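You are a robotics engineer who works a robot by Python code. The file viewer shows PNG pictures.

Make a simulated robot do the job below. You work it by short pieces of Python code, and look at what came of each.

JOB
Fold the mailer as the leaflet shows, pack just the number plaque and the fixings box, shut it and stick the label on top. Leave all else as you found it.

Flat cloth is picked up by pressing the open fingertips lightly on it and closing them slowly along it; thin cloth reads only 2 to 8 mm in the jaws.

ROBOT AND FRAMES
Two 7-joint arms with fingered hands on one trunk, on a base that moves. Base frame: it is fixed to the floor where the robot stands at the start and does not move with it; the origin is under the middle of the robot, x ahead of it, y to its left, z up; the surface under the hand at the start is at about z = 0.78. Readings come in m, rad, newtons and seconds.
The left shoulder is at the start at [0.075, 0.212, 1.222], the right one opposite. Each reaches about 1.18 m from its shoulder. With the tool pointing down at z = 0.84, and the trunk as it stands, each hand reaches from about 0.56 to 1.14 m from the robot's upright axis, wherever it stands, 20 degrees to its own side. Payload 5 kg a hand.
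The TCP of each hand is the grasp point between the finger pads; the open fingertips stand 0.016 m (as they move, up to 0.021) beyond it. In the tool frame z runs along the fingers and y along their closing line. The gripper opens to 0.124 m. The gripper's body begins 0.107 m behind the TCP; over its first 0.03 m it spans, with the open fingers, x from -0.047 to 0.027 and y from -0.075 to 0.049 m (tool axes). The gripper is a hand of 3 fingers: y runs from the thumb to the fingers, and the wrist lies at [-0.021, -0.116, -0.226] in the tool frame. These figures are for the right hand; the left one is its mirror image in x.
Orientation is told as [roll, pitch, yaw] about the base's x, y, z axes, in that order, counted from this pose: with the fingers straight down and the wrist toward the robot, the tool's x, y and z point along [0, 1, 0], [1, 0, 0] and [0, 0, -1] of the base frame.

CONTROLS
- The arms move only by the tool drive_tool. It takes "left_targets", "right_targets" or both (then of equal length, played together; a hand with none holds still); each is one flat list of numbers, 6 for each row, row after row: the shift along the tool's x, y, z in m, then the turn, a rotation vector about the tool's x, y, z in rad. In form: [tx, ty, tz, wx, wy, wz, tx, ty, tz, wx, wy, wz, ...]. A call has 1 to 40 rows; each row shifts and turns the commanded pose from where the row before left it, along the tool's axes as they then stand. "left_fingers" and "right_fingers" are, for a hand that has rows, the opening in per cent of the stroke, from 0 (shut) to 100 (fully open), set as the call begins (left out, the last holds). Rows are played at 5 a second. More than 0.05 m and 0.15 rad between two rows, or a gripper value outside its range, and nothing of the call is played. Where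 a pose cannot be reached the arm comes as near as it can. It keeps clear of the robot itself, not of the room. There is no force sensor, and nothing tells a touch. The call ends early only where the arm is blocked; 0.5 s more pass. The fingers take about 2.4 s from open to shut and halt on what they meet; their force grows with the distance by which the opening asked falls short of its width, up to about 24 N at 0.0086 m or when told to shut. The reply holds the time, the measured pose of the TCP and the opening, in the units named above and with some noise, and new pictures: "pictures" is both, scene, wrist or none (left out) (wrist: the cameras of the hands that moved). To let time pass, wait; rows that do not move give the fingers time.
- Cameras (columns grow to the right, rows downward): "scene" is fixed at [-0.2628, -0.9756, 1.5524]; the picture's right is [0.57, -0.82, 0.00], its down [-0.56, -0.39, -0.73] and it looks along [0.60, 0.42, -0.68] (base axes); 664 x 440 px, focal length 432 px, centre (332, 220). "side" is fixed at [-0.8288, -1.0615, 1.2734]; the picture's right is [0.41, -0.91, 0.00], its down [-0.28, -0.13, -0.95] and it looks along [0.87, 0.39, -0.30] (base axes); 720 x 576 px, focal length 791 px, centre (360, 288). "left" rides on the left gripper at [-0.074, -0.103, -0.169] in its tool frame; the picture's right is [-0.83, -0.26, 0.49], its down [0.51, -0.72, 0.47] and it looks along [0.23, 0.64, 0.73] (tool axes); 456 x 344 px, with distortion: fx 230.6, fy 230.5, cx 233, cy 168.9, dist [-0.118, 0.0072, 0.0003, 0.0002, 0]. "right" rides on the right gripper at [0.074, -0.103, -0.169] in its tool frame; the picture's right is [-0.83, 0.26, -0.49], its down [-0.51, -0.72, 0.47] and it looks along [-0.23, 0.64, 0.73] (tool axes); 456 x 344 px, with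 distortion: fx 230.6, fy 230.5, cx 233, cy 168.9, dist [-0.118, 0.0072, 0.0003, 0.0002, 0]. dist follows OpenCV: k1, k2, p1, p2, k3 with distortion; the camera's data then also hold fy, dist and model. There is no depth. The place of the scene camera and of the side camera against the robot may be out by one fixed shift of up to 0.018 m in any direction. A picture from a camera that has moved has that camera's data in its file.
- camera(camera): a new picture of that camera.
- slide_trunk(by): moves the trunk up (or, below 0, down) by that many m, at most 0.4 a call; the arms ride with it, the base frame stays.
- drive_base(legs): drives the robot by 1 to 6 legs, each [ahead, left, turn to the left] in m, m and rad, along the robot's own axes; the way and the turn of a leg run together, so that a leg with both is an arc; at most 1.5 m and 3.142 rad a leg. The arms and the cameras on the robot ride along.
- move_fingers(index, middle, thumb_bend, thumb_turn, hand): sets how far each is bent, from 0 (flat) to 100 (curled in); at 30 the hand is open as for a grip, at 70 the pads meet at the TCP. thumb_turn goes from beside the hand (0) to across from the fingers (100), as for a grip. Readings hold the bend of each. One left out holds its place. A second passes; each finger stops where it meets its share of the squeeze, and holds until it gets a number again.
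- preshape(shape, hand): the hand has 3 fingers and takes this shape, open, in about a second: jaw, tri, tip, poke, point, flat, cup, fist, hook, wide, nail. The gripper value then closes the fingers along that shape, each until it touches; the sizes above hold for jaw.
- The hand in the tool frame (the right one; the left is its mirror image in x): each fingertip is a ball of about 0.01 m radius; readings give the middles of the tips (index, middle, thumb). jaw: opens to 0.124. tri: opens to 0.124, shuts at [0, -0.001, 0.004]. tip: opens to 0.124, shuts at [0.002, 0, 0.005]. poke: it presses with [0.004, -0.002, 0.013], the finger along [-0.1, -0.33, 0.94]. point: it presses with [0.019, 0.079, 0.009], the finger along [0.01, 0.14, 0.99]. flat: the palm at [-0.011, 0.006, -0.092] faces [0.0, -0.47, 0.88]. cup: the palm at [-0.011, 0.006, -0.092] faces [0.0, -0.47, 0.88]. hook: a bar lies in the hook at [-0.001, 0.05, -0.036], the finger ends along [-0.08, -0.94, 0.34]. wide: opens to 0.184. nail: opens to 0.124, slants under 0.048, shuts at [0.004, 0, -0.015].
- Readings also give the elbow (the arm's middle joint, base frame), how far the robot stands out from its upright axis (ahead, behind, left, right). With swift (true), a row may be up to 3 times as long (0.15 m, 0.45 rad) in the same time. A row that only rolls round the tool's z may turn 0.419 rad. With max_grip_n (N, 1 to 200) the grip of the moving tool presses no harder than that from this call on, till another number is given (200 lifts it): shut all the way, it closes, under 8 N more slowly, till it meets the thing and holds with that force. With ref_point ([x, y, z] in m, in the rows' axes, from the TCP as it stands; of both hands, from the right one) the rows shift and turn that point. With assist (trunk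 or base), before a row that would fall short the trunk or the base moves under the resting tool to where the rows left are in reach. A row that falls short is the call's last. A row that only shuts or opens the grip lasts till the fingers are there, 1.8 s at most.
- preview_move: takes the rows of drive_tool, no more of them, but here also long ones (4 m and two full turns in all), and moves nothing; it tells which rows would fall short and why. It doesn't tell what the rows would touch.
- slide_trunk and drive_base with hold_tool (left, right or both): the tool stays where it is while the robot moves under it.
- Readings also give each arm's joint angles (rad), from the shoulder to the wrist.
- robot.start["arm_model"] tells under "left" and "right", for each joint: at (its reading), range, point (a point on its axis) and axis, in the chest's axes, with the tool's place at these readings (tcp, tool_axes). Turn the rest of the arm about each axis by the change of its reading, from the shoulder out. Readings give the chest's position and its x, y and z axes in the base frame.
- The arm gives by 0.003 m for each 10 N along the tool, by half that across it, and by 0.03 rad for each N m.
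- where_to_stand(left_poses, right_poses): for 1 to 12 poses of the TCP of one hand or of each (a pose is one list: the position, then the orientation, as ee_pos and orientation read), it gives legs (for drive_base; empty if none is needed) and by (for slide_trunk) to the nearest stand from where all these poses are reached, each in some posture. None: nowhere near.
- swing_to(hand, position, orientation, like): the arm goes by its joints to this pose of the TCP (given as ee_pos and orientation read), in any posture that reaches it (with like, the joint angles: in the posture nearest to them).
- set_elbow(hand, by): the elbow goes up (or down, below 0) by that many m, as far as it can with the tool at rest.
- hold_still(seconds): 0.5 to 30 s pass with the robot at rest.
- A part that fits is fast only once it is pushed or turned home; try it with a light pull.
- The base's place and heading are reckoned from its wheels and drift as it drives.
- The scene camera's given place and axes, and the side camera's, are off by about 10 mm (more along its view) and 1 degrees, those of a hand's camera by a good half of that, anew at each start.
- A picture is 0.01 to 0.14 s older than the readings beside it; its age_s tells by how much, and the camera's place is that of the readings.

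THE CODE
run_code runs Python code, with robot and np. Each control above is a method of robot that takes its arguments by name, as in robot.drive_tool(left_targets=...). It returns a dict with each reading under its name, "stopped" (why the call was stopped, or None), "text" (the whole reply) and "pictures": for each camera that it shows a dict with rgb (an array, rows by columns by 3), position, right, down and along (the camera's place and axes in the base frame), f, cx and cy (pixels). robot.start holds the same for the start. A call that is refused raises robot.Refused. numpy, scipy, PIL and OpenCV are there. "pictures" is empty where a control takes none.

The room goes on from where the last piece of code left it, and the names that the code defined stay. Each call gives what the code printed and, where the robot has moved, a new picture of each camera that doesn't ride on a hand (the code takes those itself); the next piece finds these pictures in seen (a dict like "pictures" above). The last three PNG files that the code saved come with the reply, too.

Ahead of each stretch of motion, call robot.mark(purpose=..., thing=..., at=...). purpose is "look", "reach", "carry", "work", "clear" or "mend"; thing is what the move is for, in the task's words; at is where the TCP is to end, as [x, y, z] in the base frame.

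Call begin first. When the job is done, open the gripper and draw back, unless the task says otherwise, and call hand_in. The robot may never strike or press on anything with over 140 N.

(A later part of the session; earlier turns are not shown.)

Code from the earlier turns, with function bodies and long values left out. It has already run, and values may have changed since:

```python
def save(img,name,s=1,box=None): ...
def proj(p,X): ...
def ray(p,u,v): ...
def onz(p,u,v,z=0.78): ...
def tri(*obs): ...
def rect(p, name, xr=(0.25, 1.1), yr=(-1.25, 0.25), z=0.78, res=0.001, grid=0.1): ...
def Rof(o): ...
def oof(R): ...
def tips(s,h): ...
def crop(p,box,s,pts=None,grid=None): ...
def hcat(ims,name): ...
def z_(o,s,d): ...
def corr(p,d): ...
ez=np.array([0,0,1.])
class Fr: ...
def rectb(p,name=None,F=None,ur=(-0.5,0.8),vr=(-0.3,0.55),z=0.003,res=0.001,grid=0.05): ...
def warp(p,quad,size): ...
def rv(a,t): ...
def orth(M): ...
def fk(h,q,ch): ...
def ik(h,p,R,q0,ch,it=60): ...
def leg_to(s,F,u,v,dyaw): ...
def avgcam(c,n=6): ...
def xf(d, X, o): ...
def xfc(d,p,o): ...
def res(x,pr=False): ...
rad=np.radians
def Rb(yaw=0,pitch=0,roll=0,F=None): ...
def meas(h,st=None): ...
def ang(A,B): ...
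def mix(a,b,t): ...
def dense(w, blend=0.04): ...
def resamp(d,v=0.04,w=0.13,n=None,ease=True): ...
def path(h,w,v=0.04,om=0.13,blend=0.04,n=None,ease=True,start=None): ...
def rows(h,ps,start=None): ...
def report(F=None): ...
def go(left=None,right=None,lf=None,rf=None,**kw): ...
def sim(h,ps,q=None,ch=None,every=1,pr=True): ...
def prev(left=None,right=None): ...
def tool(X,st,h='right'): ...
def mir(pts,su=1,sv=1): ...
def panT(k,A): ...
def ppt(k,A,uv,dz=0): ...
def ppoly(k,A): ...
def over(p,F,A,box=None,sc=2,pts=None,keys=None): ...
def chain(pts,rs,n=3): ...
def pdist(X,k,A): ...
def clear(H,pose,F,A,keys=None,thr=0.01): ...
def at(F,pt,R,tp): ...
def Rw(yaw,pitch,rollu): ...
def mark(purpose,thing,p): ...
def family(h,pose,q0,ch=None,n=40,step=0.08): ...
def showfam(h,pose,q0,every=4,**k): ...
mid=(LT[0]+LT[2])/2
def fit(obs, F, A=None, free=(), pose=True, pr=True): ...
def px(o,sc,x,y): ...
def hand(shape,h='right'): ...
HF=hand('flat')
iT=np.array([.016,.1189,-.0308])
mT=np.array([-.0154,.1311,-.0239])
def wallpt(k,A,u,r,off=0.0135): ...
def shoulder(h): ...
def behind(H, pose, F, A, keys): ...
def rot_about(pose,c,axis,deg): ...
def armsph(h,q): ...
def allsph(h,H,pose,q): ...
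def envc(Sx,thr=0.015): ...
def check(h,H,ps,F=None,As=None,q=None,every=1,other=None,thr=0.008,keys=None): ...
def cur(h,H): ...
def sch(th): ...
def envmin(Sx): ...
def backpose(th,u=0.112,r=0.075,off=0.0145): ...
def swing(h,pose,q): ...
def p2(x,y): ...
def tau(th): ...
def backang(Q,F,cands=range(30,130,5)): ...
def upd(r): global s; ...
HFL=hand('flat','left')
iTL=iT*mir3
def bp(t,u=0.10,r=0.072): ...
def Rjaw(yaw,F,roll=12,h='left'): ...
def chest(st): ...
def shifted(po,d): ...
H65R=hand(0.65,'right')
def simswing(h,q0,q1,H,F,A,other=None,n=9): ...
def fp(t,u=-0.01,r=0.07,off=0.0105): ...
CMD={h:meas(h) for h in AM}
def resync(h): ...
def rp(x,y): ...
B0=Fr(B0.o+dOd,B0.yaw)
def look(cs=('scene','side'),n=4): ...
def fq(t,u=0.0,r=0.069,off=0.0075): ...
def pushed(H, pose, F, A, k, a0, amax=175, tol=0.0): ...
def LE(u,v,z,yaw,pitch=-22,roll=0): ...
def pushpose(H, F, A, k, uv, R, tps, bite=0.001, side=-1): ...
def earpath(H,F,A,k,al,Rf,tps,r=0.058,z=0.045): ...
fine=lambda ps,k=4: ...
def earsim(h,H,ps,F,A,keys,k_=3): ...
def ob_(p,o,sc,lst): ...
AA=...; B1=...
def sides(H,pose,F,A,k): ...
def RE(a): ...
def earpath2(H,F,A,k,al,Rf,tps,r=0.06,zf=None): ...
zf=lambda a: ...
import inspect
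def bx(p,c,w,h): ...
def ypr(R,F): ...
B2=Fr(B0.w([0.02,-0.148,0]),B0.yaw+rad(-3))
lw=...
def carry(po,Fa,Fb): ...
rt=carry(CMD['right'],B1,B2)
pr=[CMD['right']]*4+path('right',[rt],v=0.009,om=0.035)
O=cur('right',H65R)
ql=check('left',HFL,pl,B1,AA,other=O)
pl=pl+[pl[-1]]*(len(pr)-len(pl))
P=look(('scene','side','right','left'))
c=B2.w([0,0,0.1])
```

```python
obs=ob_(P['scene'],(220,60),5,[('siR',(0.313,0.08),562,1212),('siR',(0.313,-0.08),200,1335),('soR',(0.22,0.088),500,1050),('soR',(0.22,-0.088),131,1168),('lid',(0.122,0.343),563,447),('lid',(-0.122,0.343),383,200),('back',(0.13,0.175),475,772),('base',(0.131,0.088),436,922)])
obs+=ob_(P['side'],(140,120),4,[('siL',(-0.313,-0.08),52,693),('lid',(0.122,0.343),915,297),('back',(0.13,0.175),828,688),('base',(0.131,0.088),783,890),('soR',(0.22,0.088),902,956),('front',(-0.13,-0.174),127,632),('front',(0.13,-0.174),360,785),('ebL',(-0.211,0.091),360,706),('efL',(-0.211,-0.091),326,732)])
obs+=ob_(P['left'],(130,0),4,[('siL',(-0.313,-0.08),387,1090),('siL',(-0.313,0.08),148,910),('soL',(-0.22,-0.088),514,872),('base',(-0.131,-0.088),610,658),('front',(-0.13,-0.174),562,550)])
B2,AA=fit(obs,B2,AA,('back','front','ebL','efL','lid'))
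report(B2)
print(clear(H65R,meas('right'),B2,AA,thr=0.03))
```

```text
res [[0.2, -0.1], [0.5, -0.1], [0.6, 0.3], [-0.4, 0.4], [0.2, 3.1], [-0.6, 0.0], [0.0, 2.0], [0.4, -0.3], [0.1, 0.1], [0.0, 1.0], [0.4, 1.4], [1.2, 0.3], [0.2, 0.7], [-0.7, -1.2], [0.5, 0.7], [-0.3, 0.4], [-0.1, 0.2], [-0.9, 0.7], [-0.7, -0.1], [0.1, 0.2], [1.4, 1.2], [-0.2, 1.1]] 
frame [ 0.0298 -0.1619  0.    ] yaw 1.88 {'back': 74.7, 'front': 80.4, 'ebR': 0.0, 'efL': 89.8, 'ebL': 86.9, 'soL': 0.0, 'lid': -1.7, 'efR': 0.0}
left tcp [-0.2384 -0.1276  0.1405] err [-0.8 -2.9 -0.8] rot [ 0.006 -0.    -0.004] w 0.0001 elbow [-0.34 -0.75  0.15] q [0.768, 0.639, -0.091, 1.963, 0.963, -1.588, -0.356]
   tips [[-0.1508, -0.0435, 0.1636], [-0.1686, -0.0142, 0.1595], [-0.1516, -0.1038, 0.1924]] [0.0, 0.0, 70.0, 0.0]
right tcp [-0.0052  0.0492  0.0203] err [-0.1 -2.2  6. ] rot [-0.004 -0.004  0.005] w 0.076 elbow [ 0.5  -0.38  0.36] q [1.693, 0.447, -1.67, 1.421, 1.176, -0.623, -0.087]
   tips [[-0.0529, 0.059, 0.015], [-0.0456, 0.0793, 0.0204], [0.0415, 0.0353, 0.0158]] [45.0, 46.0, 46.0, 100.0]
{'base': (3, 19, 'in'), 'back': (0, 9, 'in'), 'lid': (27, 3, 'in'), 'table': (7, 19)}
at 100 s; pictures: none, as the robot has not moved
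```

```python
H55L=hand(0.55,'left');H55R=hand(0.55,'right')
RL=Rjaw(0,B2,12,'left')
holdL=at(B2,(-0.072,0.017,0.0145-0.005),RL,mid)
def upz(po,d): return shifted(po,ez*d)
lw=[(B2.w((-0.10,-0.005,0.155)),Rjaw(-8,B2,9,'left')),upz(holdL,0.075),upz(holdL,0.012)]
pl=[CMD['left']]*2+path('left',lw,v=0.035,blend=0.05)+[upz(holdL,0.005),holdL]
c0=CMD['right']
rw=[shifted(c0,B2.d([0.005,-0.012,0.022])),(B2.w((0.2,0.02,0.06)),Rb(92,-6,-4,B2)),(B2.w((0.365,0.04,0.085)),Rb(96,-14,-6,B2))]
pr=path('right',rw,v=0.04,blend=0.03)
n=max(len(pl),len(pr));pl+=[pl[-1]]*(n-len(pl));pr+=[pr[-1]]*(n-len(pr));print(n)
qr=check('right',H65R,pr,B2,AA,every=2)
ql=check('left',H55L,pl,B2,AA,other=[allsph('right',H65R,p_,q_) for p_,q_ in zip(pr,qr)])
prev(pl,pr)
```

```text
15
0  m0.88 q [ 1.7  0.5 -1.7  1.5  1.2 -0.6 -0.1] el [ 0.52 -0.38  0.37] {}
2  m0.88 q [ 1.7  0.6 -1.7  1.5  1.5 -0.7 -0.4] el [ 0.56 -0.39  0.39] {}
4  m0.92 q [ 1.7  0.7 -1.6  1.5  1.7 -0.8 -0.8] el [ 0.6  -0.41  0.4 ] {}
6  m0.94 q [ 1.7  0.8 -1.6  1.5  1.8 -0.9 -1. ] el [ 0.63 -0.43  0.41] {}
8  m0.94 q [ 1.8  0.8 -1.6  1.5  1.8 -1.  -1.1] el [ 0.66 -0.44  0.42] {}
10  m0.93 q [ 1.8  0.9 -1.6  1.4  1.8 -1.1 -1.2] el [ 0.69 -0.46  0.43] {}
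12  m0.92 q [ 1.8  0.9 -1.6  1.4  1.8 -1.1 -1.2] el [ 0.69 -0.46  0.43] {}
14  m0.92 q [ 1.8  0.9 -1.6  1.4  1.8 -1.1 -1.2] el [ 0.69 -0.46  0.43] {}
0  m0.41 q [ 0.8  0.6 -0.1  2.   1.  -1.6 -0.3] el [-0.34 -0.75  0.15] {}
1  m0.41 q [ 0.8  0.6 -0.1  2.   1.  -1.6 -0.3] el [-0.34 -0.75  0.15] {}
2  m0.42 q [ 0.8  0.6 -0.1  2.   0.9 -1.6 -0.3] el [-0.33 -0.74  0.14] {}
3  m0.42 q [ 0.8  0.6 -0.2  2.   0.8 -1.6 -0.2] el [-0.31 -0.72  0.14] {}
4  m0.42 q [ 0.9  0.5 -0.2  2.   0.7 -1.6 -0.1] el [-0.29 -0.7   0.13] {}
5  m0.41 q [ 0.9  0.5 -0.3  1.9  0.5 -1.6 -0. ] el [-0.27 -0.68  0.13] {}
6  m0.41 q [ 0.9  0.4 -0.3  1.9  0.4 -1.6  0.1] el [-0.25 -0.66  0.13] {}
7  m0.40 q [ 1.   0.4 -0.4  1.9  0.3 -1.6  0.2] el [-0.22 -0.64  0.13] {}
8  m0.42 q [ 1.   0.3 -0.4  1.8  0.2 -1.6  0.2] el [-0.2  -0.63  0.12] {}
9  m0.45 q [ 1.   0.3 -0.5  1.8  0.1 -1.6  0.3] el [-0.19 -0.63  0.11] {}
10  m0.50 q [ 0.9  0.3 -0.5  1.7  0.1 -1.5  0.3] el [-0.18 -0.64  0.11] {}
11  m0.55 q [ 0.9  0.3 -0.5  1.7  0.  -1.5  0.3] el [-0.18 -0.65  0.1 ] {}
12  m0.57 q [ 0.9  0.3 -0.5  1.7  0.  -1.4  0.3] el [-0.18 -0.65  0.1 ] {'table': (12, 19)}
13  m0.58 q [ 0.9  0.3 -0.5  1.7  0.  -1.4  0.3] el [-0.18 -0.66  0.1 ] {'table': (5, 19), 'base': (2, 19, 'in')}
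14  m0.59 q [ 0.9  0.3 -0.5  1.7  0.  -1.4  0.3] el [-0.18 -0.66  0.1 ] {'table': (0, 19), 'base': (-3, 19, 'in')}
every row is in reach
left fingertips at the last pose, as now bent (base frame): [[0.404, -0.369, 0.826], [0.431, -0.349, 0.827], [0.339, -0.376, 0.844]]
right fingertips at the last pose, as now bent (base frame): [[0.113, -0.628, 0.848], [0.134, -0.637, 0.851], [0.081, -0.716, 0.874]]
at 100 s; pictures: scene, side
```

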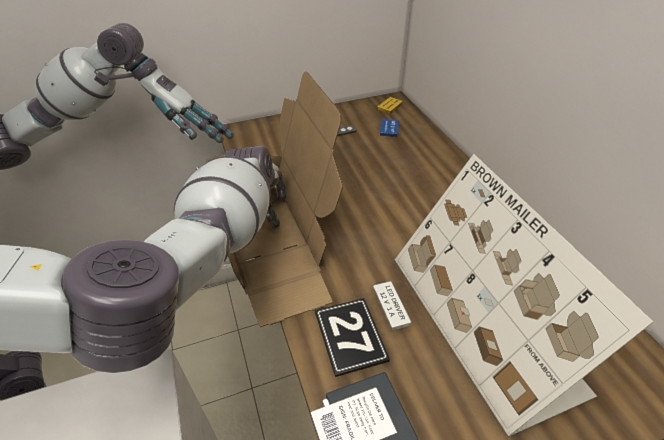

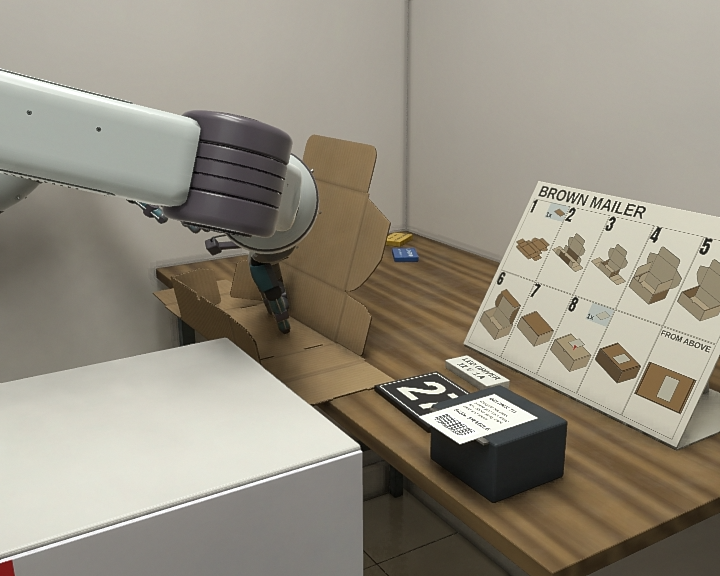

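```python
mark('reach','mailer base (hold it down)',holdL[0])
upd(robot.preshape(shape='jaw',hand='left'))
print(go(left=pl,right=pr,lf=55))
upd(robot.preshape(shape='flat',hand='right'))
report(B2)
P=look(('scene','side','right','left'))
hcat([over(P['scene'],B2,AA,bx(P['scene'],c,130,140),3),over(P['side'],B2,AA,bx(P['side'],c,160,150),3)],'a.png')
hcat([over(P['right'],B2,AA,None,2),over(P['left'],B2,AA,None,2)],'b.png')
```

```text
True
left tcp [-0.0733  0.0207  0.0204] err [1.1 2.9 5.8] rot [-0.004 -0.005 -0.004] w 0.0684 elbow [-0.17 -0.65  0.1 ] q [0.895, 0.26, -0.489, 1.684, 0.038, -1.424, 0.326]
   tips [[-0.0659, 0.0644, 0.0147], [-0.0901, 0.0651, 0.0196], [-0.0741, -0.024, 0.0158]] [48.0, 48.0, 49.0, 100.0]
right tcp [0.3648 0.0392 0.0859] err [-0.2 -0.8  0.9] rot [-0.003  0.003 -0.004] w 0.119 elbow [ 0.69 -0.47  0.42] q [1.766, 0.895, -1.583, 1.428, 1.798, -1.105, -1.19]
   tips [[0.2484, 0.0079, 0.0827], [0.2379, 0.0395, 0.0749], [0.2966, -0.0329, 0.1198]] [3.0, 4.0, 33.0, 12.0]
at 106 s; pictures: scene, side, a.png, b.png
```

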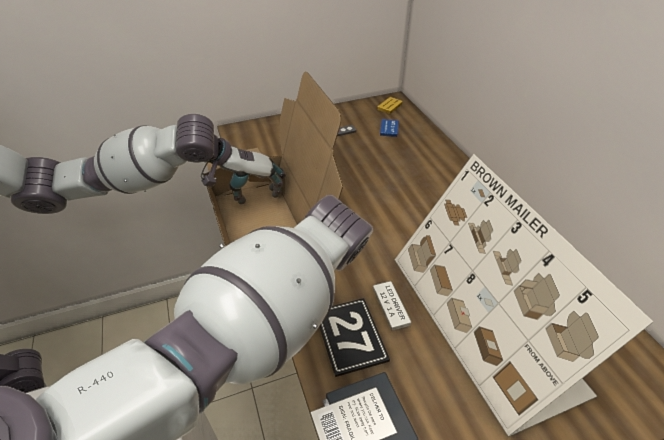

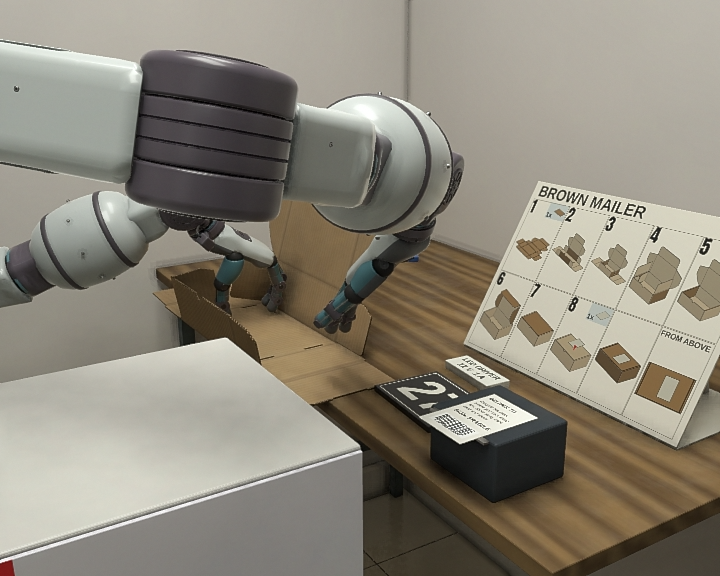

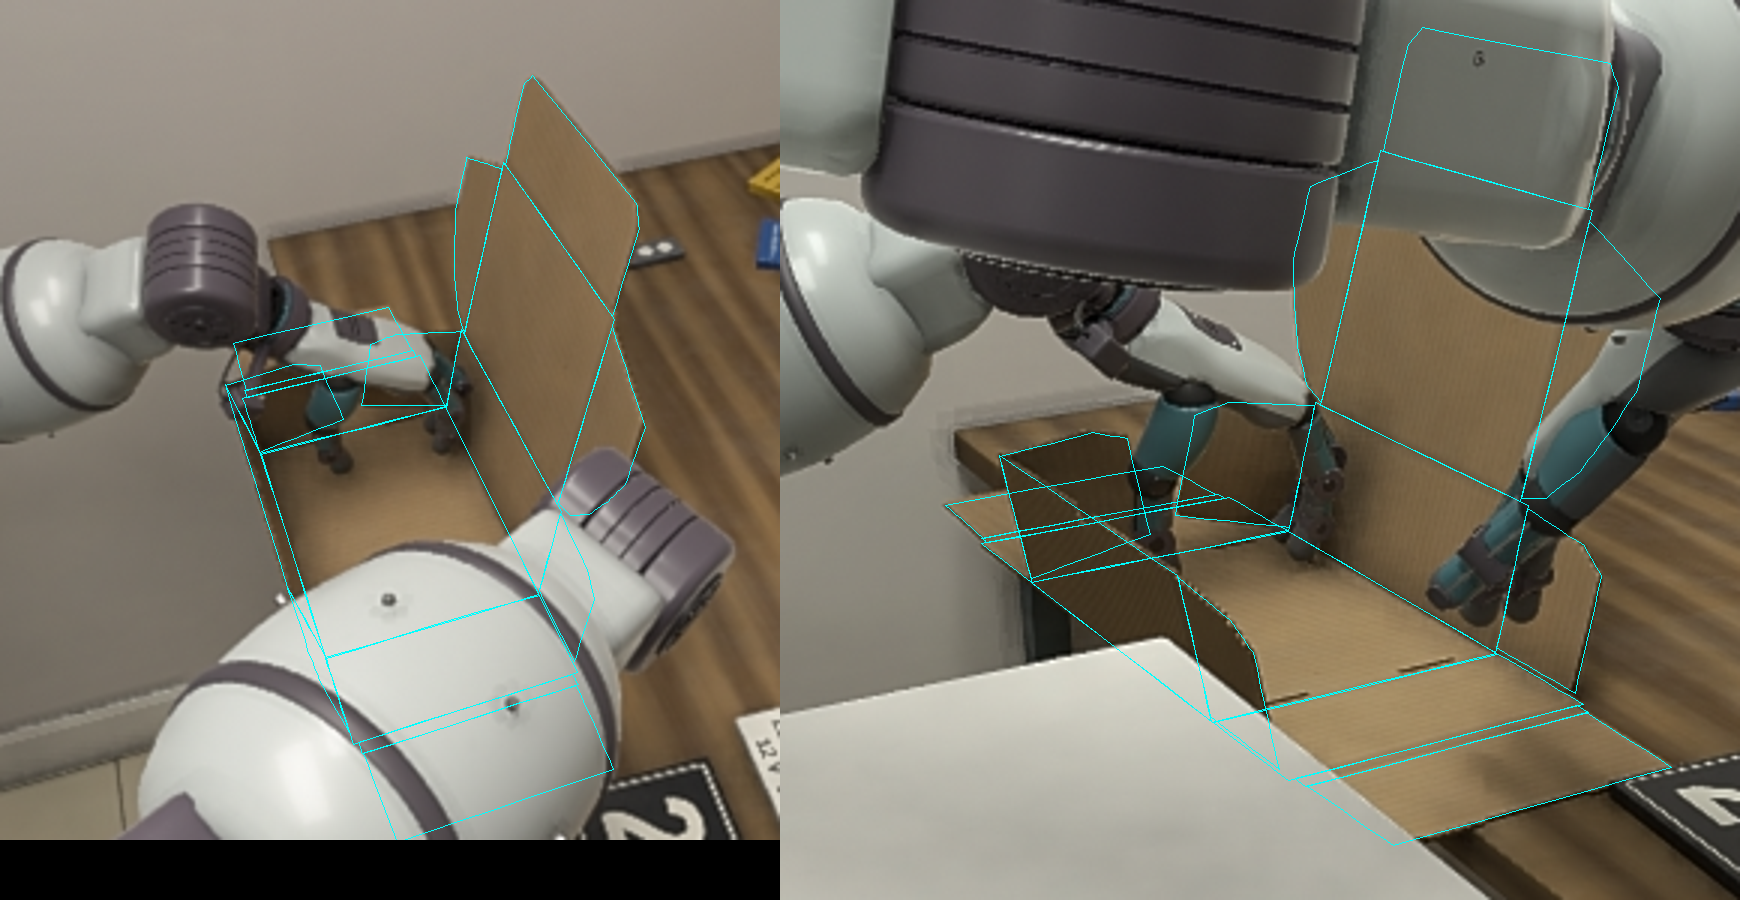

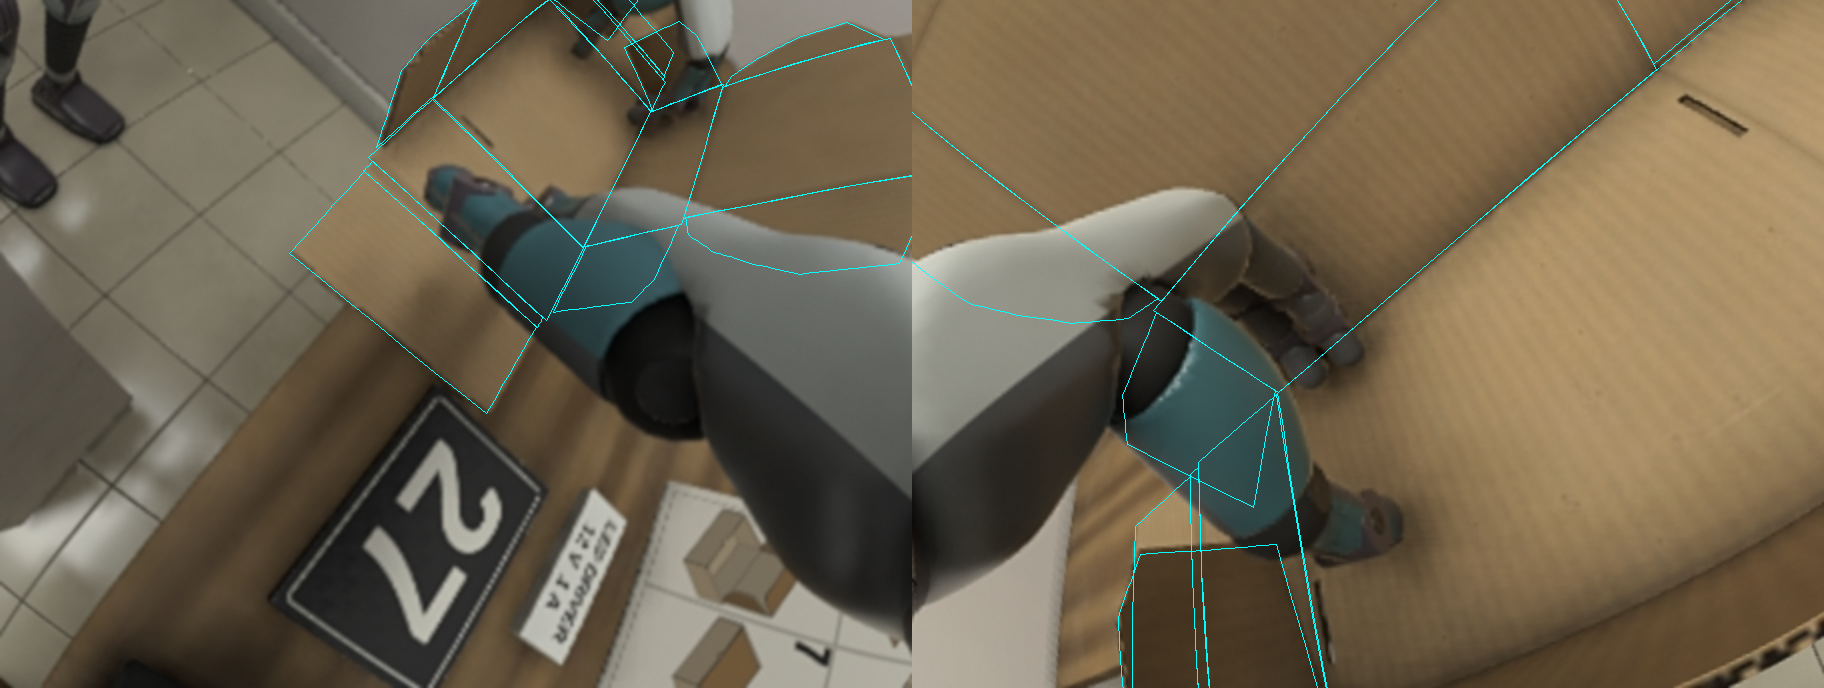

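```python
al=[-16,-6,2,10,18,26,38,52,66,80,93,106,118,128,134]
def RfB(a): return Rb(np.interp(a,[0,26,66,106,134],[105,101,91,84,80]),np.interp(a,[0,66,93],[-16,-18,-19]),np.interp(a,[0,60],[-8,0]),B2)
zf=lambda a: np.interp(a,[0,26,66,93],[0.017,0.024,0.036,0.043])
eb=[earpath2(HF,B2,dict(AA,back=np.interp(a,[0,20,90],[78,84,80])),'ebR',[a],RfB,[iT,mT],r=0.058,zf=zf)[0] for a in al]
for a,po in zip(al,eb): print(a,B2.l(po[0]+po[1]@iT).round(3),B2.l(po[0]+po[1]@mT).round(3))
ap=path('right',[at(B2,(0.245,0.075,0.06),Rb(102,-15,-8,B2),iT),at(B2,(0.238,0.13,0.04),Rb(105,-16,-8,B2),iT),eb[0]],v=0.035,blend=0.03)
OL=cur('left',H55L)
ps=ap+eb[1:]
As=earsim('right',HF,ps,B2,dict(AA,back=80),['ebR'])
q=check('right',HF,ps,B2,As,other=OL)
```

```text
-16 [0.18  0.126 0.023] [0.161 0.154 0.017]
-6 [0.186 0.113 0.023] [0.167 0.142 0.017]
2 [0.188 0.103 0.023] [0.17  0.131 0.018]
10 [0.189 0.094 0.026] [0.171 0.123 0.02 ]
18 [0.189 0.085 0.029] [0.172 0.114 0.022]
26 [0.188 0.077 0.032] [0.172 0.106 0.024]
38 [0.184 0.066 0.036] [0.169 0.096 0.028]
52 [0.176 0.055 0.042] [0.164 0.086 0.032]
66 [0.165 0.047 0.046] [0.155 0.078 0.036]
80 [0.161 0.009 0.05 ] [0.153 0.041 0.04 ]
93 [0.147 0.006 0.053] [0.14  0.038 0.043]
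106 [0.132 0.005 0.053] [0.127 0.037 0.043]
118 [0.119 0.007 0.053] [0.114 0.039 0.043]
128 [0.109 0.01  0.053] [0.105 0.043 0.043]
134 [0.103 0.013 0.053] [0.099 0.046 0.043]
{'ebR': [0, 0, 0, 0, 0, 0, 0, 0, 2, 10, 19, 27, 38, 52, 65, 79, 92, 106, 118, 128, 135]} rest {'ebR': 93}
0  m0.89 q [ 1.8  0.9 -1.6  1.4  1.8 -1.1 -1.3] el [ 0.68 -0.45  0.42] {}
1  m0.87 q [ 1.8  0.8 -1.6  1.2  1.8 -1.1 -1.4] el [ 0.65 -0.43  0.41] {}
2  m0.84 q [ 1.7  0.7 -1.6  1.1  1.8 -1.2 -1.5] el [ 0.62 -0.42  0.41] {'ebR': (8, 9, 'out')}
3  m0.80 q [ 1.7  0.6 -1.5  0.9  1.9 -1.2 -1.6] el [ 0.57 -0.4   0.4 ] {}
4  m0.71 q [ 1.7  0.5 -1.5  0.7  1.9 -1.2 -1.7] el [ 0.53 -0.38  0.39] {}
5  m0.70 q [ 1.7  0.5 -1.5  0.7  1.9 -1.2 -1.6] el [ 0.51 -0.38  0.39] {'table': (10, 9)}
6  m0.71 q [ 1.7  0.5 -1.6  0.7  1.9 -1.2 -1.6] el [ 0.51 -0.38  0.38] {'table': (7, 9), 'ebR': (8, 29, 'out')}
7  m0.79 q [ 1.7  0.5 -1.6  0.8  1.9 -1.2 -1.6] el [ 0.53 -0.38  0.39] {'table': (7, 9), 'ebR': (6, 14, 'out')}
8  m0.84 q [ 1.7  0.5 -1.6  0.9  1.8 -1.2 -1.5] el [ 0.55 -0.39  0.39] {'table': (7, 9), 'ebR': (-1, 14, 'out')}
9  m0.84 q [ 1.7  0.6 -1.6  0.9  1.8 -1.2 -1.5] el [ 0.56 -0.39  0.39] {'table': (9, 9), 'ebR': (-1, 19, 'out')}
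10  m0.85 q [ 1.7  0.6 -1.6  1.   1.8 -1.2 -1.4] el [ 0.57 -0.4   0.39] {'table': (11, 9), 'ebR': (-1, 19, 'out')}
11  m0.85 q [ 1.7  0.6 -1.6  1.   1.8 -1.2 -1.4] el [ 0.58 -0.4   0.4 ] {'table': (14, 9), 'ebR': (-1, 19, 'out')}
12  m0.85 q [ 1.8  0.6 -1.6  1.1  1.8 -1.2 -1.3] el [ 0.59 -0.4   0.4 ] {'ebR': (-1, 19, 'out')}
13  m0.86 q [ 1.8  0.7 -1.6  1.2  1.8 -1.1 -1.1] el [ 0.6  -0.41  0.41] {'ebR': (-1, 19, 'out')}
14  m0.87 q [ 1.8  0.7 -1.6  1.3  1.8 -1.1 -1. ] el [ 0.61 -0.41  0.41] {'ebR': (-1, 19, 'out')}
15  m0.89 q [ 1.8  0.8 -1.7  1.4  1.7 -1.1 -0.8] el [ 0.64 -0.43  0.42] {'ebR': (-1, 9, 'out')}
16  m0.88 q [ 1.8  0.8 -1.7  1.5  1.7 -1.1 -0.8] el [ 0.64 -0.42  0.43] {'ebR': (-1, 9, 'out')}
17  m0.87 q [ 1.8  0.7 -1.7  1.5  1.7 -1.1 -0.7] el [ 0.63 -0.42  0.43] {'ebR': (-1, 9, 'out')}
18  m0.87 q [ 1.8  0.7 -1.7  1.5  1.6 -1.1 -0.6] el [ 0.63 -0.42  0.43] {'ebR': (-1, 9, 'out')}
19  m0.87 q [ 1.8  0.7 -1.7  1.5  1.6 -1.1 -0.6] el [ 0.62 -0.42  0.43] {'ebR': (-1, 9, 'out')}
20  m0.86 q [ 1.8  0.7 -1.7  1.5  1.6 -1.  -0.6] el [ 0.62 -0.41  0.43] {'ebR': (-1, 9, 'out')}
at 106 s; pictures: none, as the robot has not moved
```

```python
def RfB(a): return Rb(np.interp(a,[0,26,66,106,134],[105,101,91,84,80]),np.interp(a,[0,66,93],[-15,-18,-19]),np.interp(a,[0,60],[-1,0]),B2)
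eb=[earpath2(HF,B2,dict(AA,back=np.interp(a,[0,20,90],[78,84,80])),'ebR',[a],RfB,[iT,mT],r=0.058,zf=zf)[0] for a in al]
ap=path('right',[at(B2,(0.255,0.075,0.06),Rb(102,-15,-4,B2),iT),at(B2,(0.245,0.132,0.04),Rb(105,-15,-1,B2),iT),eb[0]],v=0.035,blend=0.03)
ps=ap+eb[1:]
As=earsim('right',HF,ps,B2,dict(AA,back=78),['ebR'])
q=check('right',HF,ps,B2,As,other=OL)
def RfF(a): return Rb(np.interp(a,[0,26,66,106,134],[67,71,81,89,93]),np.interp(a,[0,66],[-24,-22]),0,B2)
zf2=lambda a: np.interp(a,[0,26,66,106],[0.024,0.028,0.038,0.047])
alf=[-16,-5,5,16,28,42,56,70,84,98,111,123,131,135]
ef=[earpath2(HF,B2,dict(AA,front=np.interp(a,[0,20,90],[81,85,82])),'efR',[a],RfF,[iT,mT],r=0.058,zf=zf2)[0] for a in alf]
for a,po in zip(alf,ef): print(a,B2.l(po[0]+po[1]@iT).round(3),B2.l(po[0]+po[1]@mT).round(3))
tr=path('right',[at(B2,(0.19,0.025,0.05),Rb(78,-20,0,B2),mT),at(B2,(0.255,-0.03,0.05),Rb(72,-22,0,B2),mT),at(B2,(0.245,-0.128,0.035),Rb(67,-24,0,B2),mT),ef[0]],v=0.04,blend=0.04,start=eb[-1])
A2=dict(AA,ebR=90,back=78)
ps2=tr+ef[1:]
As2=earsim('right',HF,ps2,B2,A2,['efR'])
q2=check('right',HF,ps2,B2,As2,q=q[-1],other=OL)
```

```text
{'ebR': [0, 0, 0, 0, 0, 0, 0, 0, 0, 3, 11, 20, 28, 39, 52, 66, 79, 92, 105, 118, 128, 134]} rest {'ebR': 92}
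0  m0.88 q [ 1.8  0.9 -1.6  1.3  1.8 -1.1 -1.3] el [ 0.68 -0.45  0.42] {}
1  m0.83 q [ 1.8  0.8 -1.6  1.2  1.8 -1.2 -1.4] el [ 0.65 -0.43  0.41] {}
2  m0.78 q [ 1.8  0.7 -1.6  1.   1.9 -1.2 -1.5] el [ 0.62 -0.42  0.41] {}
3  m0.73 q [ 1.8  0.6 -1.6  0.9  1.9 -1.3 -1.6] el [ 0.57 -0.4   0.4 ] {}
4  m0.57 q [ 1.7  0.5 -1.6  0.6  1.9 -1.3 -1.7] el [ 0.51 -0.38  0.39] {}
5  m0.47 q [ 1.7  0.4 -1.6  0.5  1.9 -1.4 -1.7] el [ 0.47 -0.37  0.39] {'table': (14, 9)}
6  m0.50 q [ 1.7  0.4 -1.6  0.5  1.9 -1.3 -1.7] el [ 0.47 -0.37  0.38] {'table': (9, 9)}
7  m0.51 q [ 1.7  0.4 -1.6  0.5  1.9 -1.3 -1.7] el [ 0.46 -0.37  0.38] {'table': (7, 9), 'ebR': (7, 29, 'in')}
8  m0.63 q [ 1.7  0.4 -1.6  0.7  1.9 -1.3 -1.6] el [ 0.49 -0.37  0.38] {'table': (7, 9), 'ebR': (4, 14, 'out')}
9  m0.70 q [ 1.7  0.5 -1.6  0.7  1.9 -1.3 -1.6] el [ 0.51 -0.38  0.39] {'table': (7, 9), 'ebR': (-1, 19, 'out')}
10  m0.74 q [ 1.7  0.5 -1.6  0.8  1.9 -1.3 -1.5] el [ 0.53 -0.38  0.39] {'table': (9, 9), 'ebR': (-1, 19, 'out')}
11  m0.76 q [ 1.7  0.5 -1.6  0.9  1.9 -1.2 -1.4] el [ 0.55 -0.39  0.39] {'table': (11, 9), 'ebR': (-1, 19, 'out')}
12  m0.78 q [ 1.7  0.6 -1.6  1.   1.9 -1.2 -1.4] el [ 0.56 -0.39  0.4 ] {'table': (14, 9), 'ebR': (-1, 19, 'out')}
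13  m0.82 q [ 1.8  0.6 -1.6  1.1  1.8 -1.2 -1.3] el [ 0.58 -0.4   0.4 ] {'ebR': (-1, 19, 'out')}
14  m0.85 q [ 1.8  0.7 -1.6  1.2  1.8 -1.2 -1.1] el [ 0.6  -0.41  0.41] {'ebR': (-1, 19, 'out')}
15  m0.88 q [ 1.8  0.7 -1.7  1.3  1.8 -1.1 -1. ] el [ 0.61 -0.41  0.41] {'ebR': (-1, 19, 'out')}
16  m0.89 q [ 1.8  0.8 -1.7  1.4  1.7 -1.1 -0.8] el [ 0.64 -0.43  0.42] {'ebR': (-1, 9, 'out')}
17  m0.88 q [ 1.8  0.8 -1.7  1.5  1.7 -1.1 -0.8] el [ 0.64 -0.42  0.43] {'ebR': (-1, 9, 'out')}
18  m0.87 q [ 1.8  0.7 -1.7  1.5  1.7 -1.1 -0.7] el [ 0.63 -0.42  0.43] {'ebR': (-1, 9, 'out')}
19  m0.86 q [ 1.8  0.7 -1.7  1.5  1.6 -1.1 -0.6] el [ 0.63 -0.42  0.43] {'ebR': (-1, 9, 'out')}
20  m0.86 q [ 1.8  0.7 -1.7  1.5  1.6 -1.  -0.6] el [ 0.62 -0.41  0.43] {'ebR': (-1, 9, 'out')}
21  m0.86 q [ 1.8  0.7 -1.7  1.5  1.6 -1.  -0.6] el [ 0.62 -0.41  0.43] {'ebR': (-1, 9, 'out')}
-16 [ 0.177 -0.154  0.035] [ 0.182 -0.122  0.024]
-5 [ 0.182 -0.142  0.035] [ 0.187 -0.11   0.024]
5 [ 0.185 -0.132  0.036] [ 0.189 -0.1    0.025]
16 [ 0.186 -0.12   0.038] [ 0.189 -0.087  0.026]
28 [ 0.185 -0.108  0.04 ] [ 0.187 -0.075  0.028]
42 [ 0.182 -0.095  0.043] [ 0.182 -0.063  0.032]
56 [ 0.175 -0.084  0.047] [ 0.173 -0.052  0.035]
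70 [ 0.166 -0.076  0.05 ] [ 0.162 -0.043  0.039]
84 [ 0.155 -0.07   0.053] [ 0.149 -0.038  0.042]
98 [ 0.142 -0.068  0.056] [ 0.135 -0.036  0.045]
111 [ 0.121 -0.037  0.058] [ 0.113 -0.005  0.047]
123 [ 0.109 -0.04   0.058] [ 0.1   -0.008  0.047]
131 [ 0.102 -0.043  0.058] [ 0.092 -0.012  0.047]
135 [ 0.098 -0.045  0.058] [ 0.088 -0.014  0.047]
{'efR': [0, 0, 0, 0, 0, 0, 0, 0, 0, 0, 0, 6, 17, 28, 42, 55, 69, 83, 97, 110, 121, 129, 133]} rest {'efR': 91}
0  m0.86 q [ 1.8  0.7 -1.7  1.5  1.6 -1.  -0.6] el [ 0.63 -0.42  0.43] {'ebR': (-12, 5, 'out')}
1  m0.85 q [ 1.8  0.8 -1.7  1.6  1.6 -1.1 -0.6] el [ 0.66 -0.44  0.44] {}
2  m0.85 q [ 1.8  0.9 -1.7  1.6  1.6 -1.1 -0.6] el [ 0.69 -0.46  0.44] {}
3  m0.81 q [ 1.8  1.  -1.7  1.7  1.6 -1.1 -0.5] el [ 0.72 -0.48  0.45] {}
4  m0.72 q [ 1.8  1.  -1.8  1.8  1.5 -1.1 -0.4] el [ 0.74 -0.51  0.45] {}
5  m0.61 q [ 1.8  1.1 -1.8  1.9  1.5 -1.1 -0.3] el [ 0.76 -0.53  0.45] {}
6  m0.52 q [ 1.8  1.1 -1.8  2.   1.4 -1.1 -0.2] el [ 0.77 -0.54  0.45] {}
7  m0.45 q [ 1.8  1.1 -1.8  2.1  1.3 -1.1 -0.1] el [ 0.76 -0.53  0.45] {}
8  m0.45 q [ 1.8  1.  -1.8  2.1  1.3 -1.1 -0. ] el [ 0.74 -0.51  0.44] {}
9  m0.46 q [ 1.8  1.  -1.8  2.1  1.3 -1.1  0. ] el [ 0.73 -0.5   0.44] {}
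10  m0.49 q [ 1.8  1.  -1.8  2.   1.3 -1.1 -0. ] el [ 0.73 -0.5   0.44] {'efR': (3, 4, 'out')}
11  m0.52 q [ 1.8  1.  -1.8  2.   1.3 -1.1 -0.1] el [ 0.73 -0.5   0.44] {'efR': (-1, 6, 'out')}
12  m0.56 q [ 1.8  1.  -1.8  2.   1.4 -1.  -0.1] el [ 0.73 -0.5   0.44] {'efR': (-1, 6, 'out')}
13  m0.60 q [ 1.8  1.  -1.8  1.9  1.4 -1.  -0.2] el [ 0.72 -0.49  0.44] {'efR': (-1, 6, 'out')}
14  m0.65 q [ 1.8  1.  -1.8  1.9  1.5 -1.  -0.3] el [ 0.71 -0.48  0.44] {'efR': (-1, 9, 'out')}
15  m0.71 q [ 1.8  0.9 -1.8  1.8  1.5 -1.1 -0.4] el [ 0.7  -0.47  0.44] {'efR': (-1, 9, 'out')}
16  m0.75 q [ 1.8  0.9 -1.8  1.8  1.5 -1.1 -0.5] el [ 0.69 -0.46  0.44] {'efR': (-1, 9, 'out')}
17  m0.79 q [ 1.8  0.9 -1.7  1.7  1.6 -1.1 -0.5] el [ 0.68 -0.45  0.44] {'efR': (-1, 9, 'out')}
18  m0.82 q [ 1.8  0.8 -1.7  1.7  1.6 -1.1 -0.6] el [ 0.66 -0.44  0.44] {'efR': (-1, 9, 'out')}
19  m0.84 q [ 1.8  0.7 -1.7  1.6  1.6 -1.1 -0.7] el [ 0.63 -0.42  0.44] {'efR': (-1, 19, 'out')}
20  m0.84 q [ 1.8  0.7 -1.7  1.6  1.6 -1.1 -0.7] el [ 0.62 -0.41  0.44] {'efR': (-1, 19, 'out')}
21  m0.84 q [ 1.8  0.7 -1.7  1.6  1.6 -1.1 -0.7] el [ 0.62 -0.41  0.44] {'efR': (-1, 19, 'out')}
22  m0.84 q [ 1.8  0.7 -1.7  1.6  1.6 -1.1 -0.7] el [ 0.61 -0.41  0.44] {'efR': (-1, 19, 'out')}
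at 106 s; pictures: none, as the robot has not moved
```

```python
def RfF(a): return Rb(np.interp(a,[0,26,66,106,134],[65,70,81,89,93]),np.interp(a,[0,66],[-24,-22]),np.interp(a,[0,20,66],[-8,-8,0]),B2)
prev(None,ap+eb[1:6])
mark('work','back-right ear of the mailer',eb[-1][0])
print(go(right=ap+eb[1:6]));report(B2)
P=look(('scene','side','right','left'))
A=dict(AA,ebR=27)
hcat([over(P['scene'],B2,A,bx(P['scene'],c,130,140),3),over(P['side'],B2,A,bx(P['side'],c,160,150),3)],'a.png')
hcat([over(P['right'],B2,A,None,2),over(P['left'],B2,A,None,2)],'b.png')
```

```text
every row is in reach
right fingertips at the last pose, as now bent (base frame): [[0.225, -0.545, 0.811], [0.256, -0.551, 0.8], [0.17, -0.568, 0.853]]
True
left tcp [-0.0737  0.0197  0.0222] err [0.8 1.9 7.6] rot [-0.006 -0.004 -0.001] w 0.0688 elbow [-0.17 -0.65  0.1 ] q [0.895, 0.26, -0.489, 1.682, 0.038, -1.428, 0.325]
   tips [[-0.0664, 0.0635, 0.0164], [-0.0904, 0.0627, 0.0229], [-0.0752, -0.0254, 0.0172]] [48.0, 49.0, 47.0, 100.0]
right tcp [0.3048 0.1181 0.0375] err [-0.4  1.5  0.1] rot [ 0.    -0.001 -0.003] w 0.0 elbow [ 0.56 -0.39  0.4 ] q [1.751, 0.574, -1.614, 0.967, 1.869, -1.218, -1.374]
   tips [[0.1875, 0.0791, 0.0338], [0.1719, 0.1071, 0.0244], [0.234, 0.0508, 0.0734]] [0.0, 0.0, 32.0, 0.0]
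at 110 s; pictures: scene, side, a.png, b.png
```

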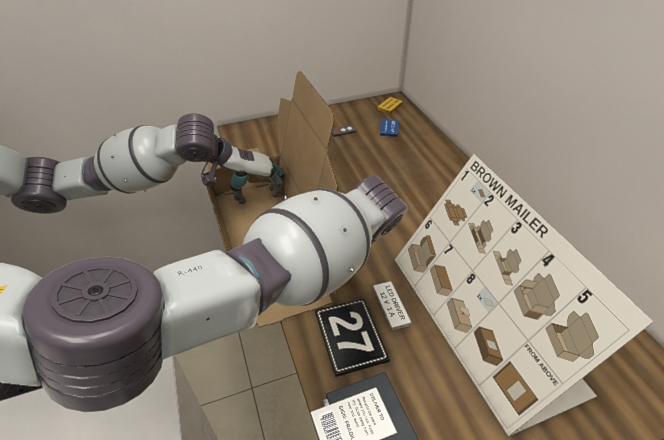

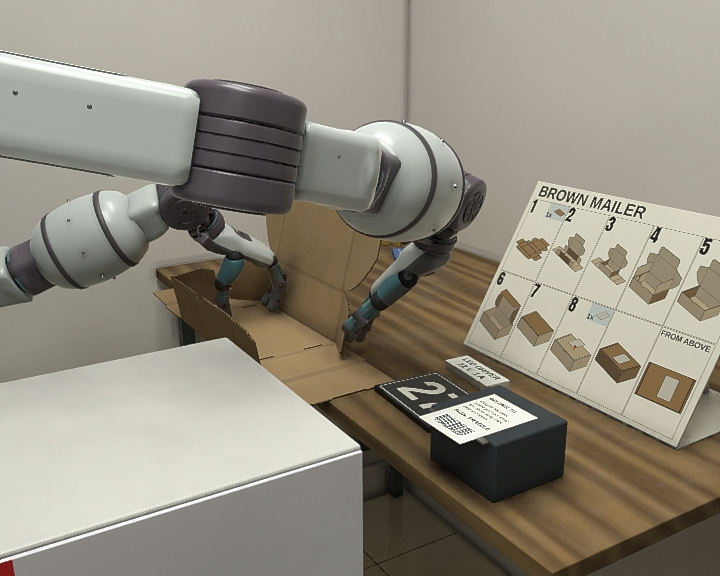

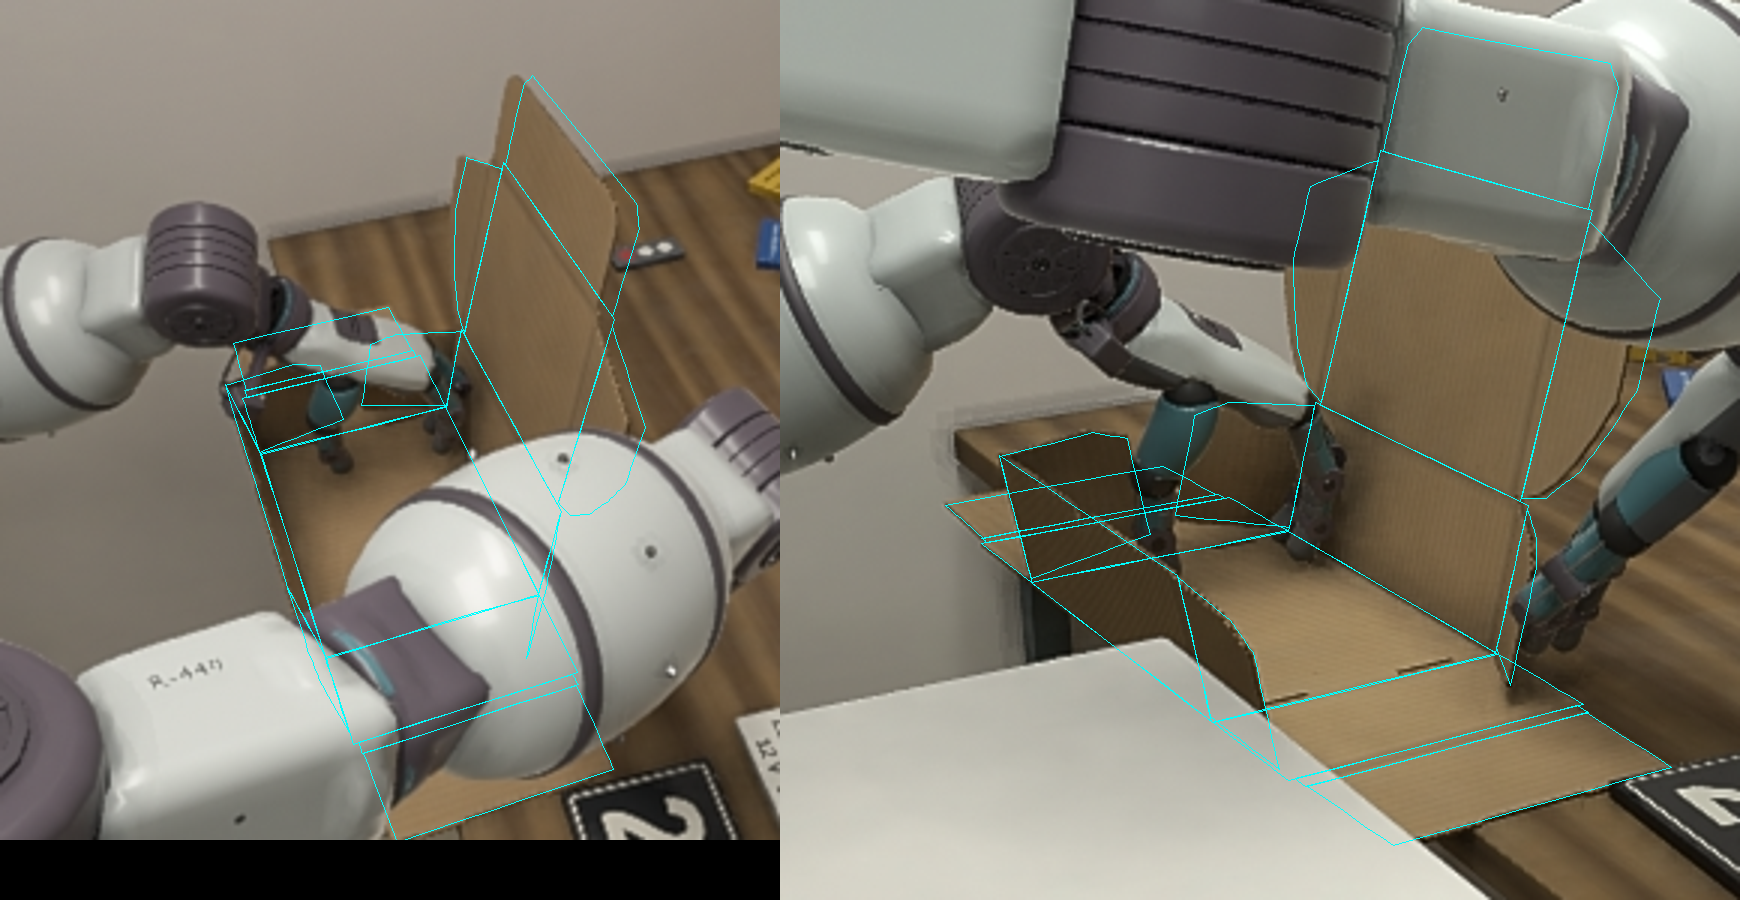

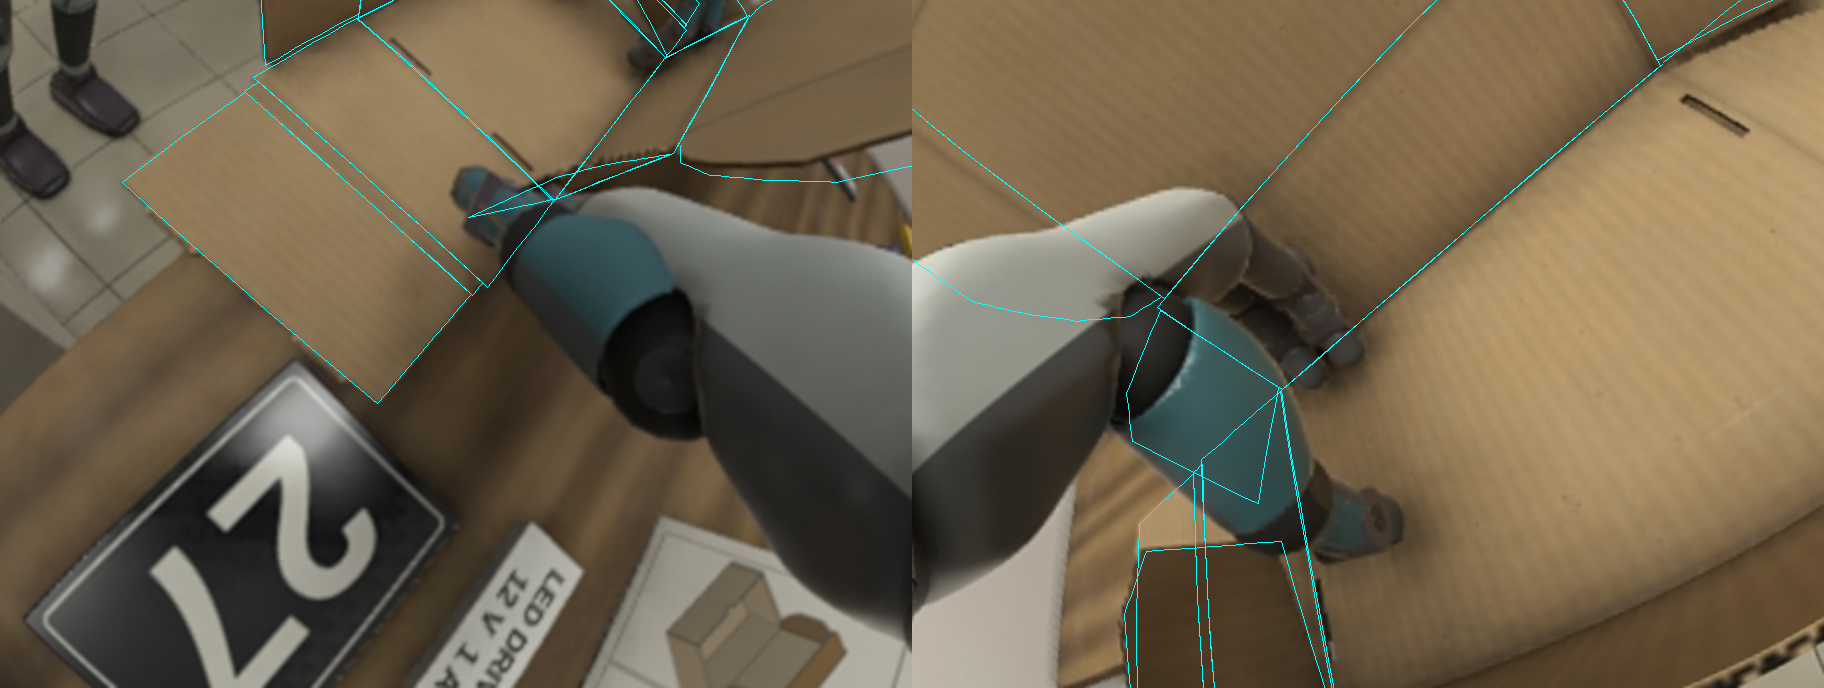

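```python
ef=[earpath2(HF,B2,dict(AA,front=np.interp(a,[0,20,90],[81,85,82])),'efR',[a],RfF,[iT,mT],r=0.058,zf=zf2)[0] for a in alf]
tr=path('right',[at(B2,(0.19,0.025,0.05),Rb(78,-20,0,B2),mT),at(B2,(0.258,-0.03,0.05),Rb(72,-22,-4,B2),mT),at(B2,(0.248,-0.13,0.035),Rb(65,-24,-8,B2),mT),ef[0]],v=0.04,blend=0.04,start=eb[-1])
ps2=tr+ef[1:]
As2=earsim('right',HF,ps2,B2,A2,['efR'])
q2=check('right',HF,ps2,B2,As2,q=q[-1],other=OL,every=2)
seq=eb[6:]+[eb[-1]]+tr+ef[1:5]
prev(None,seq)
print(go(right=eb[6:]+[eb[-1]]+tr[:3]))
mark('work','front-right ear of the mailer',ef[-1][0])
print(go(right=tr[3:]+ef[1:5]));report(B2)
P=look(('scene','side','right','left'))
A=dict(AA,ebR=90,efR=28)
hcat([over(P['scene'],B2,A,bx(P['scene'],c,130,140),3),over(P['side'],B2,A,bx(P['side'],c,160,150),3)],'a.png')
hcat([over(P['right'],B2,A,None,2),over(P['left'],B2,A,None,2)],'b.png')
```

```text
{'efR': [0, 0, 0, 0, 0, 0, 0, 0, 0, 0, 0, 4, 16, 28, 42, 55, 69, 83, 97, 110, 121, 129, 133]} rest {'efR': 91}
0  m0.86 q [ 1.8  0.7 -1.7  1.5  1.6 -1.  -0.6] el [ 0.63 -0.42  0.43] {'ebR': (-11, 5, 'out')}
2  m0.84 q [ 1.8  0.9 -1.7  1.6  1.6 -1.1 -0.6] el [ 0.69 -0.46  0.44] {}
4  m0.67 q [ 1.9  1.1 -1.8  1.8  1.5 -1.  -0.4] el [ 0.75 -0.51  0.45] {}
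6  m0.44 q [ 1.8  1.1 -1.8  2.1  1.3 -1.  -0.1] el [ 0.77 -0.55  0.46] {}
8  m0.38 q [ 1.8  1.1 -1.8  2.1  1.1 -1.1  0.1] el [ 0.75 -0.52  0.44] {}
10  m0.41 q [ 1.8  1.  -1.8  2.1  1.1 -1.1  0.1] el [ 0.73 -0.5   0.44] {'efR': (5, 9, 'out')}
12  m0.48 q [ 1.8  1.  -1.8  2.   1.2 -1.  -0. ] el [ 0.73 -0.5   0.44] {'efR': (-1, 9, 'out')}
14  m0.61 q [ 1.8  1.  -1.8  1.9  1.4 -1.  -0.3] el [ 0.72 -0.48  0.45] {'efR': (-1, 9, 'out')}
16  m0.75 q [ 1.8  0.9 -1.8  1.8  1.5 -1.1 -0.5] el [ 0.69 -0.46  0.45] {'efR': (-1, 9, 'out')}
18  m0.81 q [ 1.9  0.8 -1.8  1.7  1.6 -1.1 -0.6] el [ 0.66 -0.44  0.44] {'efR': (-1, 9, 'out')}
20  m0.83 q [ 1.9  0.7 -1.7  1.6  1.6 -1.1 -0.7] el [ 0.62 -0.41  0.44] {'efR': (-1, 19, 'out')}
22  m0.83 q [ 1.9  0.7 -1.7  1.6  1.6 -1.1 -0.7] el [ 0.61 -0.41  0.44] {'efR': (-1, 19, 'out')}
every row is in reach
right fingertips at the last pose, as now bent (base frame): [[0.07, -0.441, 0.816], [0.097, -0.46, 0.809], [0.017, -0.434, 0.857]]
True
True
left tcp [-0.0743  0.0209  0.0206] err [0.2 3.1 6. ] rot [-0.007 -0.003 -0.004] w 0.0676 elbow [-0.17 -0.65  0.1 ] q [0.895, 0.26, -0.489, 1.681, 0.038, -1.426, 0.325]
   tips [[-0.0669, 0.0646, 0.0148], [-0.0905, 0.0644, 0.0205], [-0.0759, -0.0221, 0.0165]] [48.0, 48.0, 48.0, 100.0]
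right tcp [ 0.3049 -0.1315  0.0571] err [-1.4 -1.1  0.5] rot [-0.     0.002  0.005] w 0.0 elbow [ 0.72 -0.49  0.45] q [1.84, 0.99, -1.812, 1.977, 1.272, -1.019, -0.136]
   tips [[0.1849, -0.1106, 0.0363], [0.1874, -0.0794, 0.0275], [0.2067, -0.1594, 0.0777]] [0.0, 1.0, 32.0, 0.0]
at 116 s; pictures: scene, side, a.png, b.png
```

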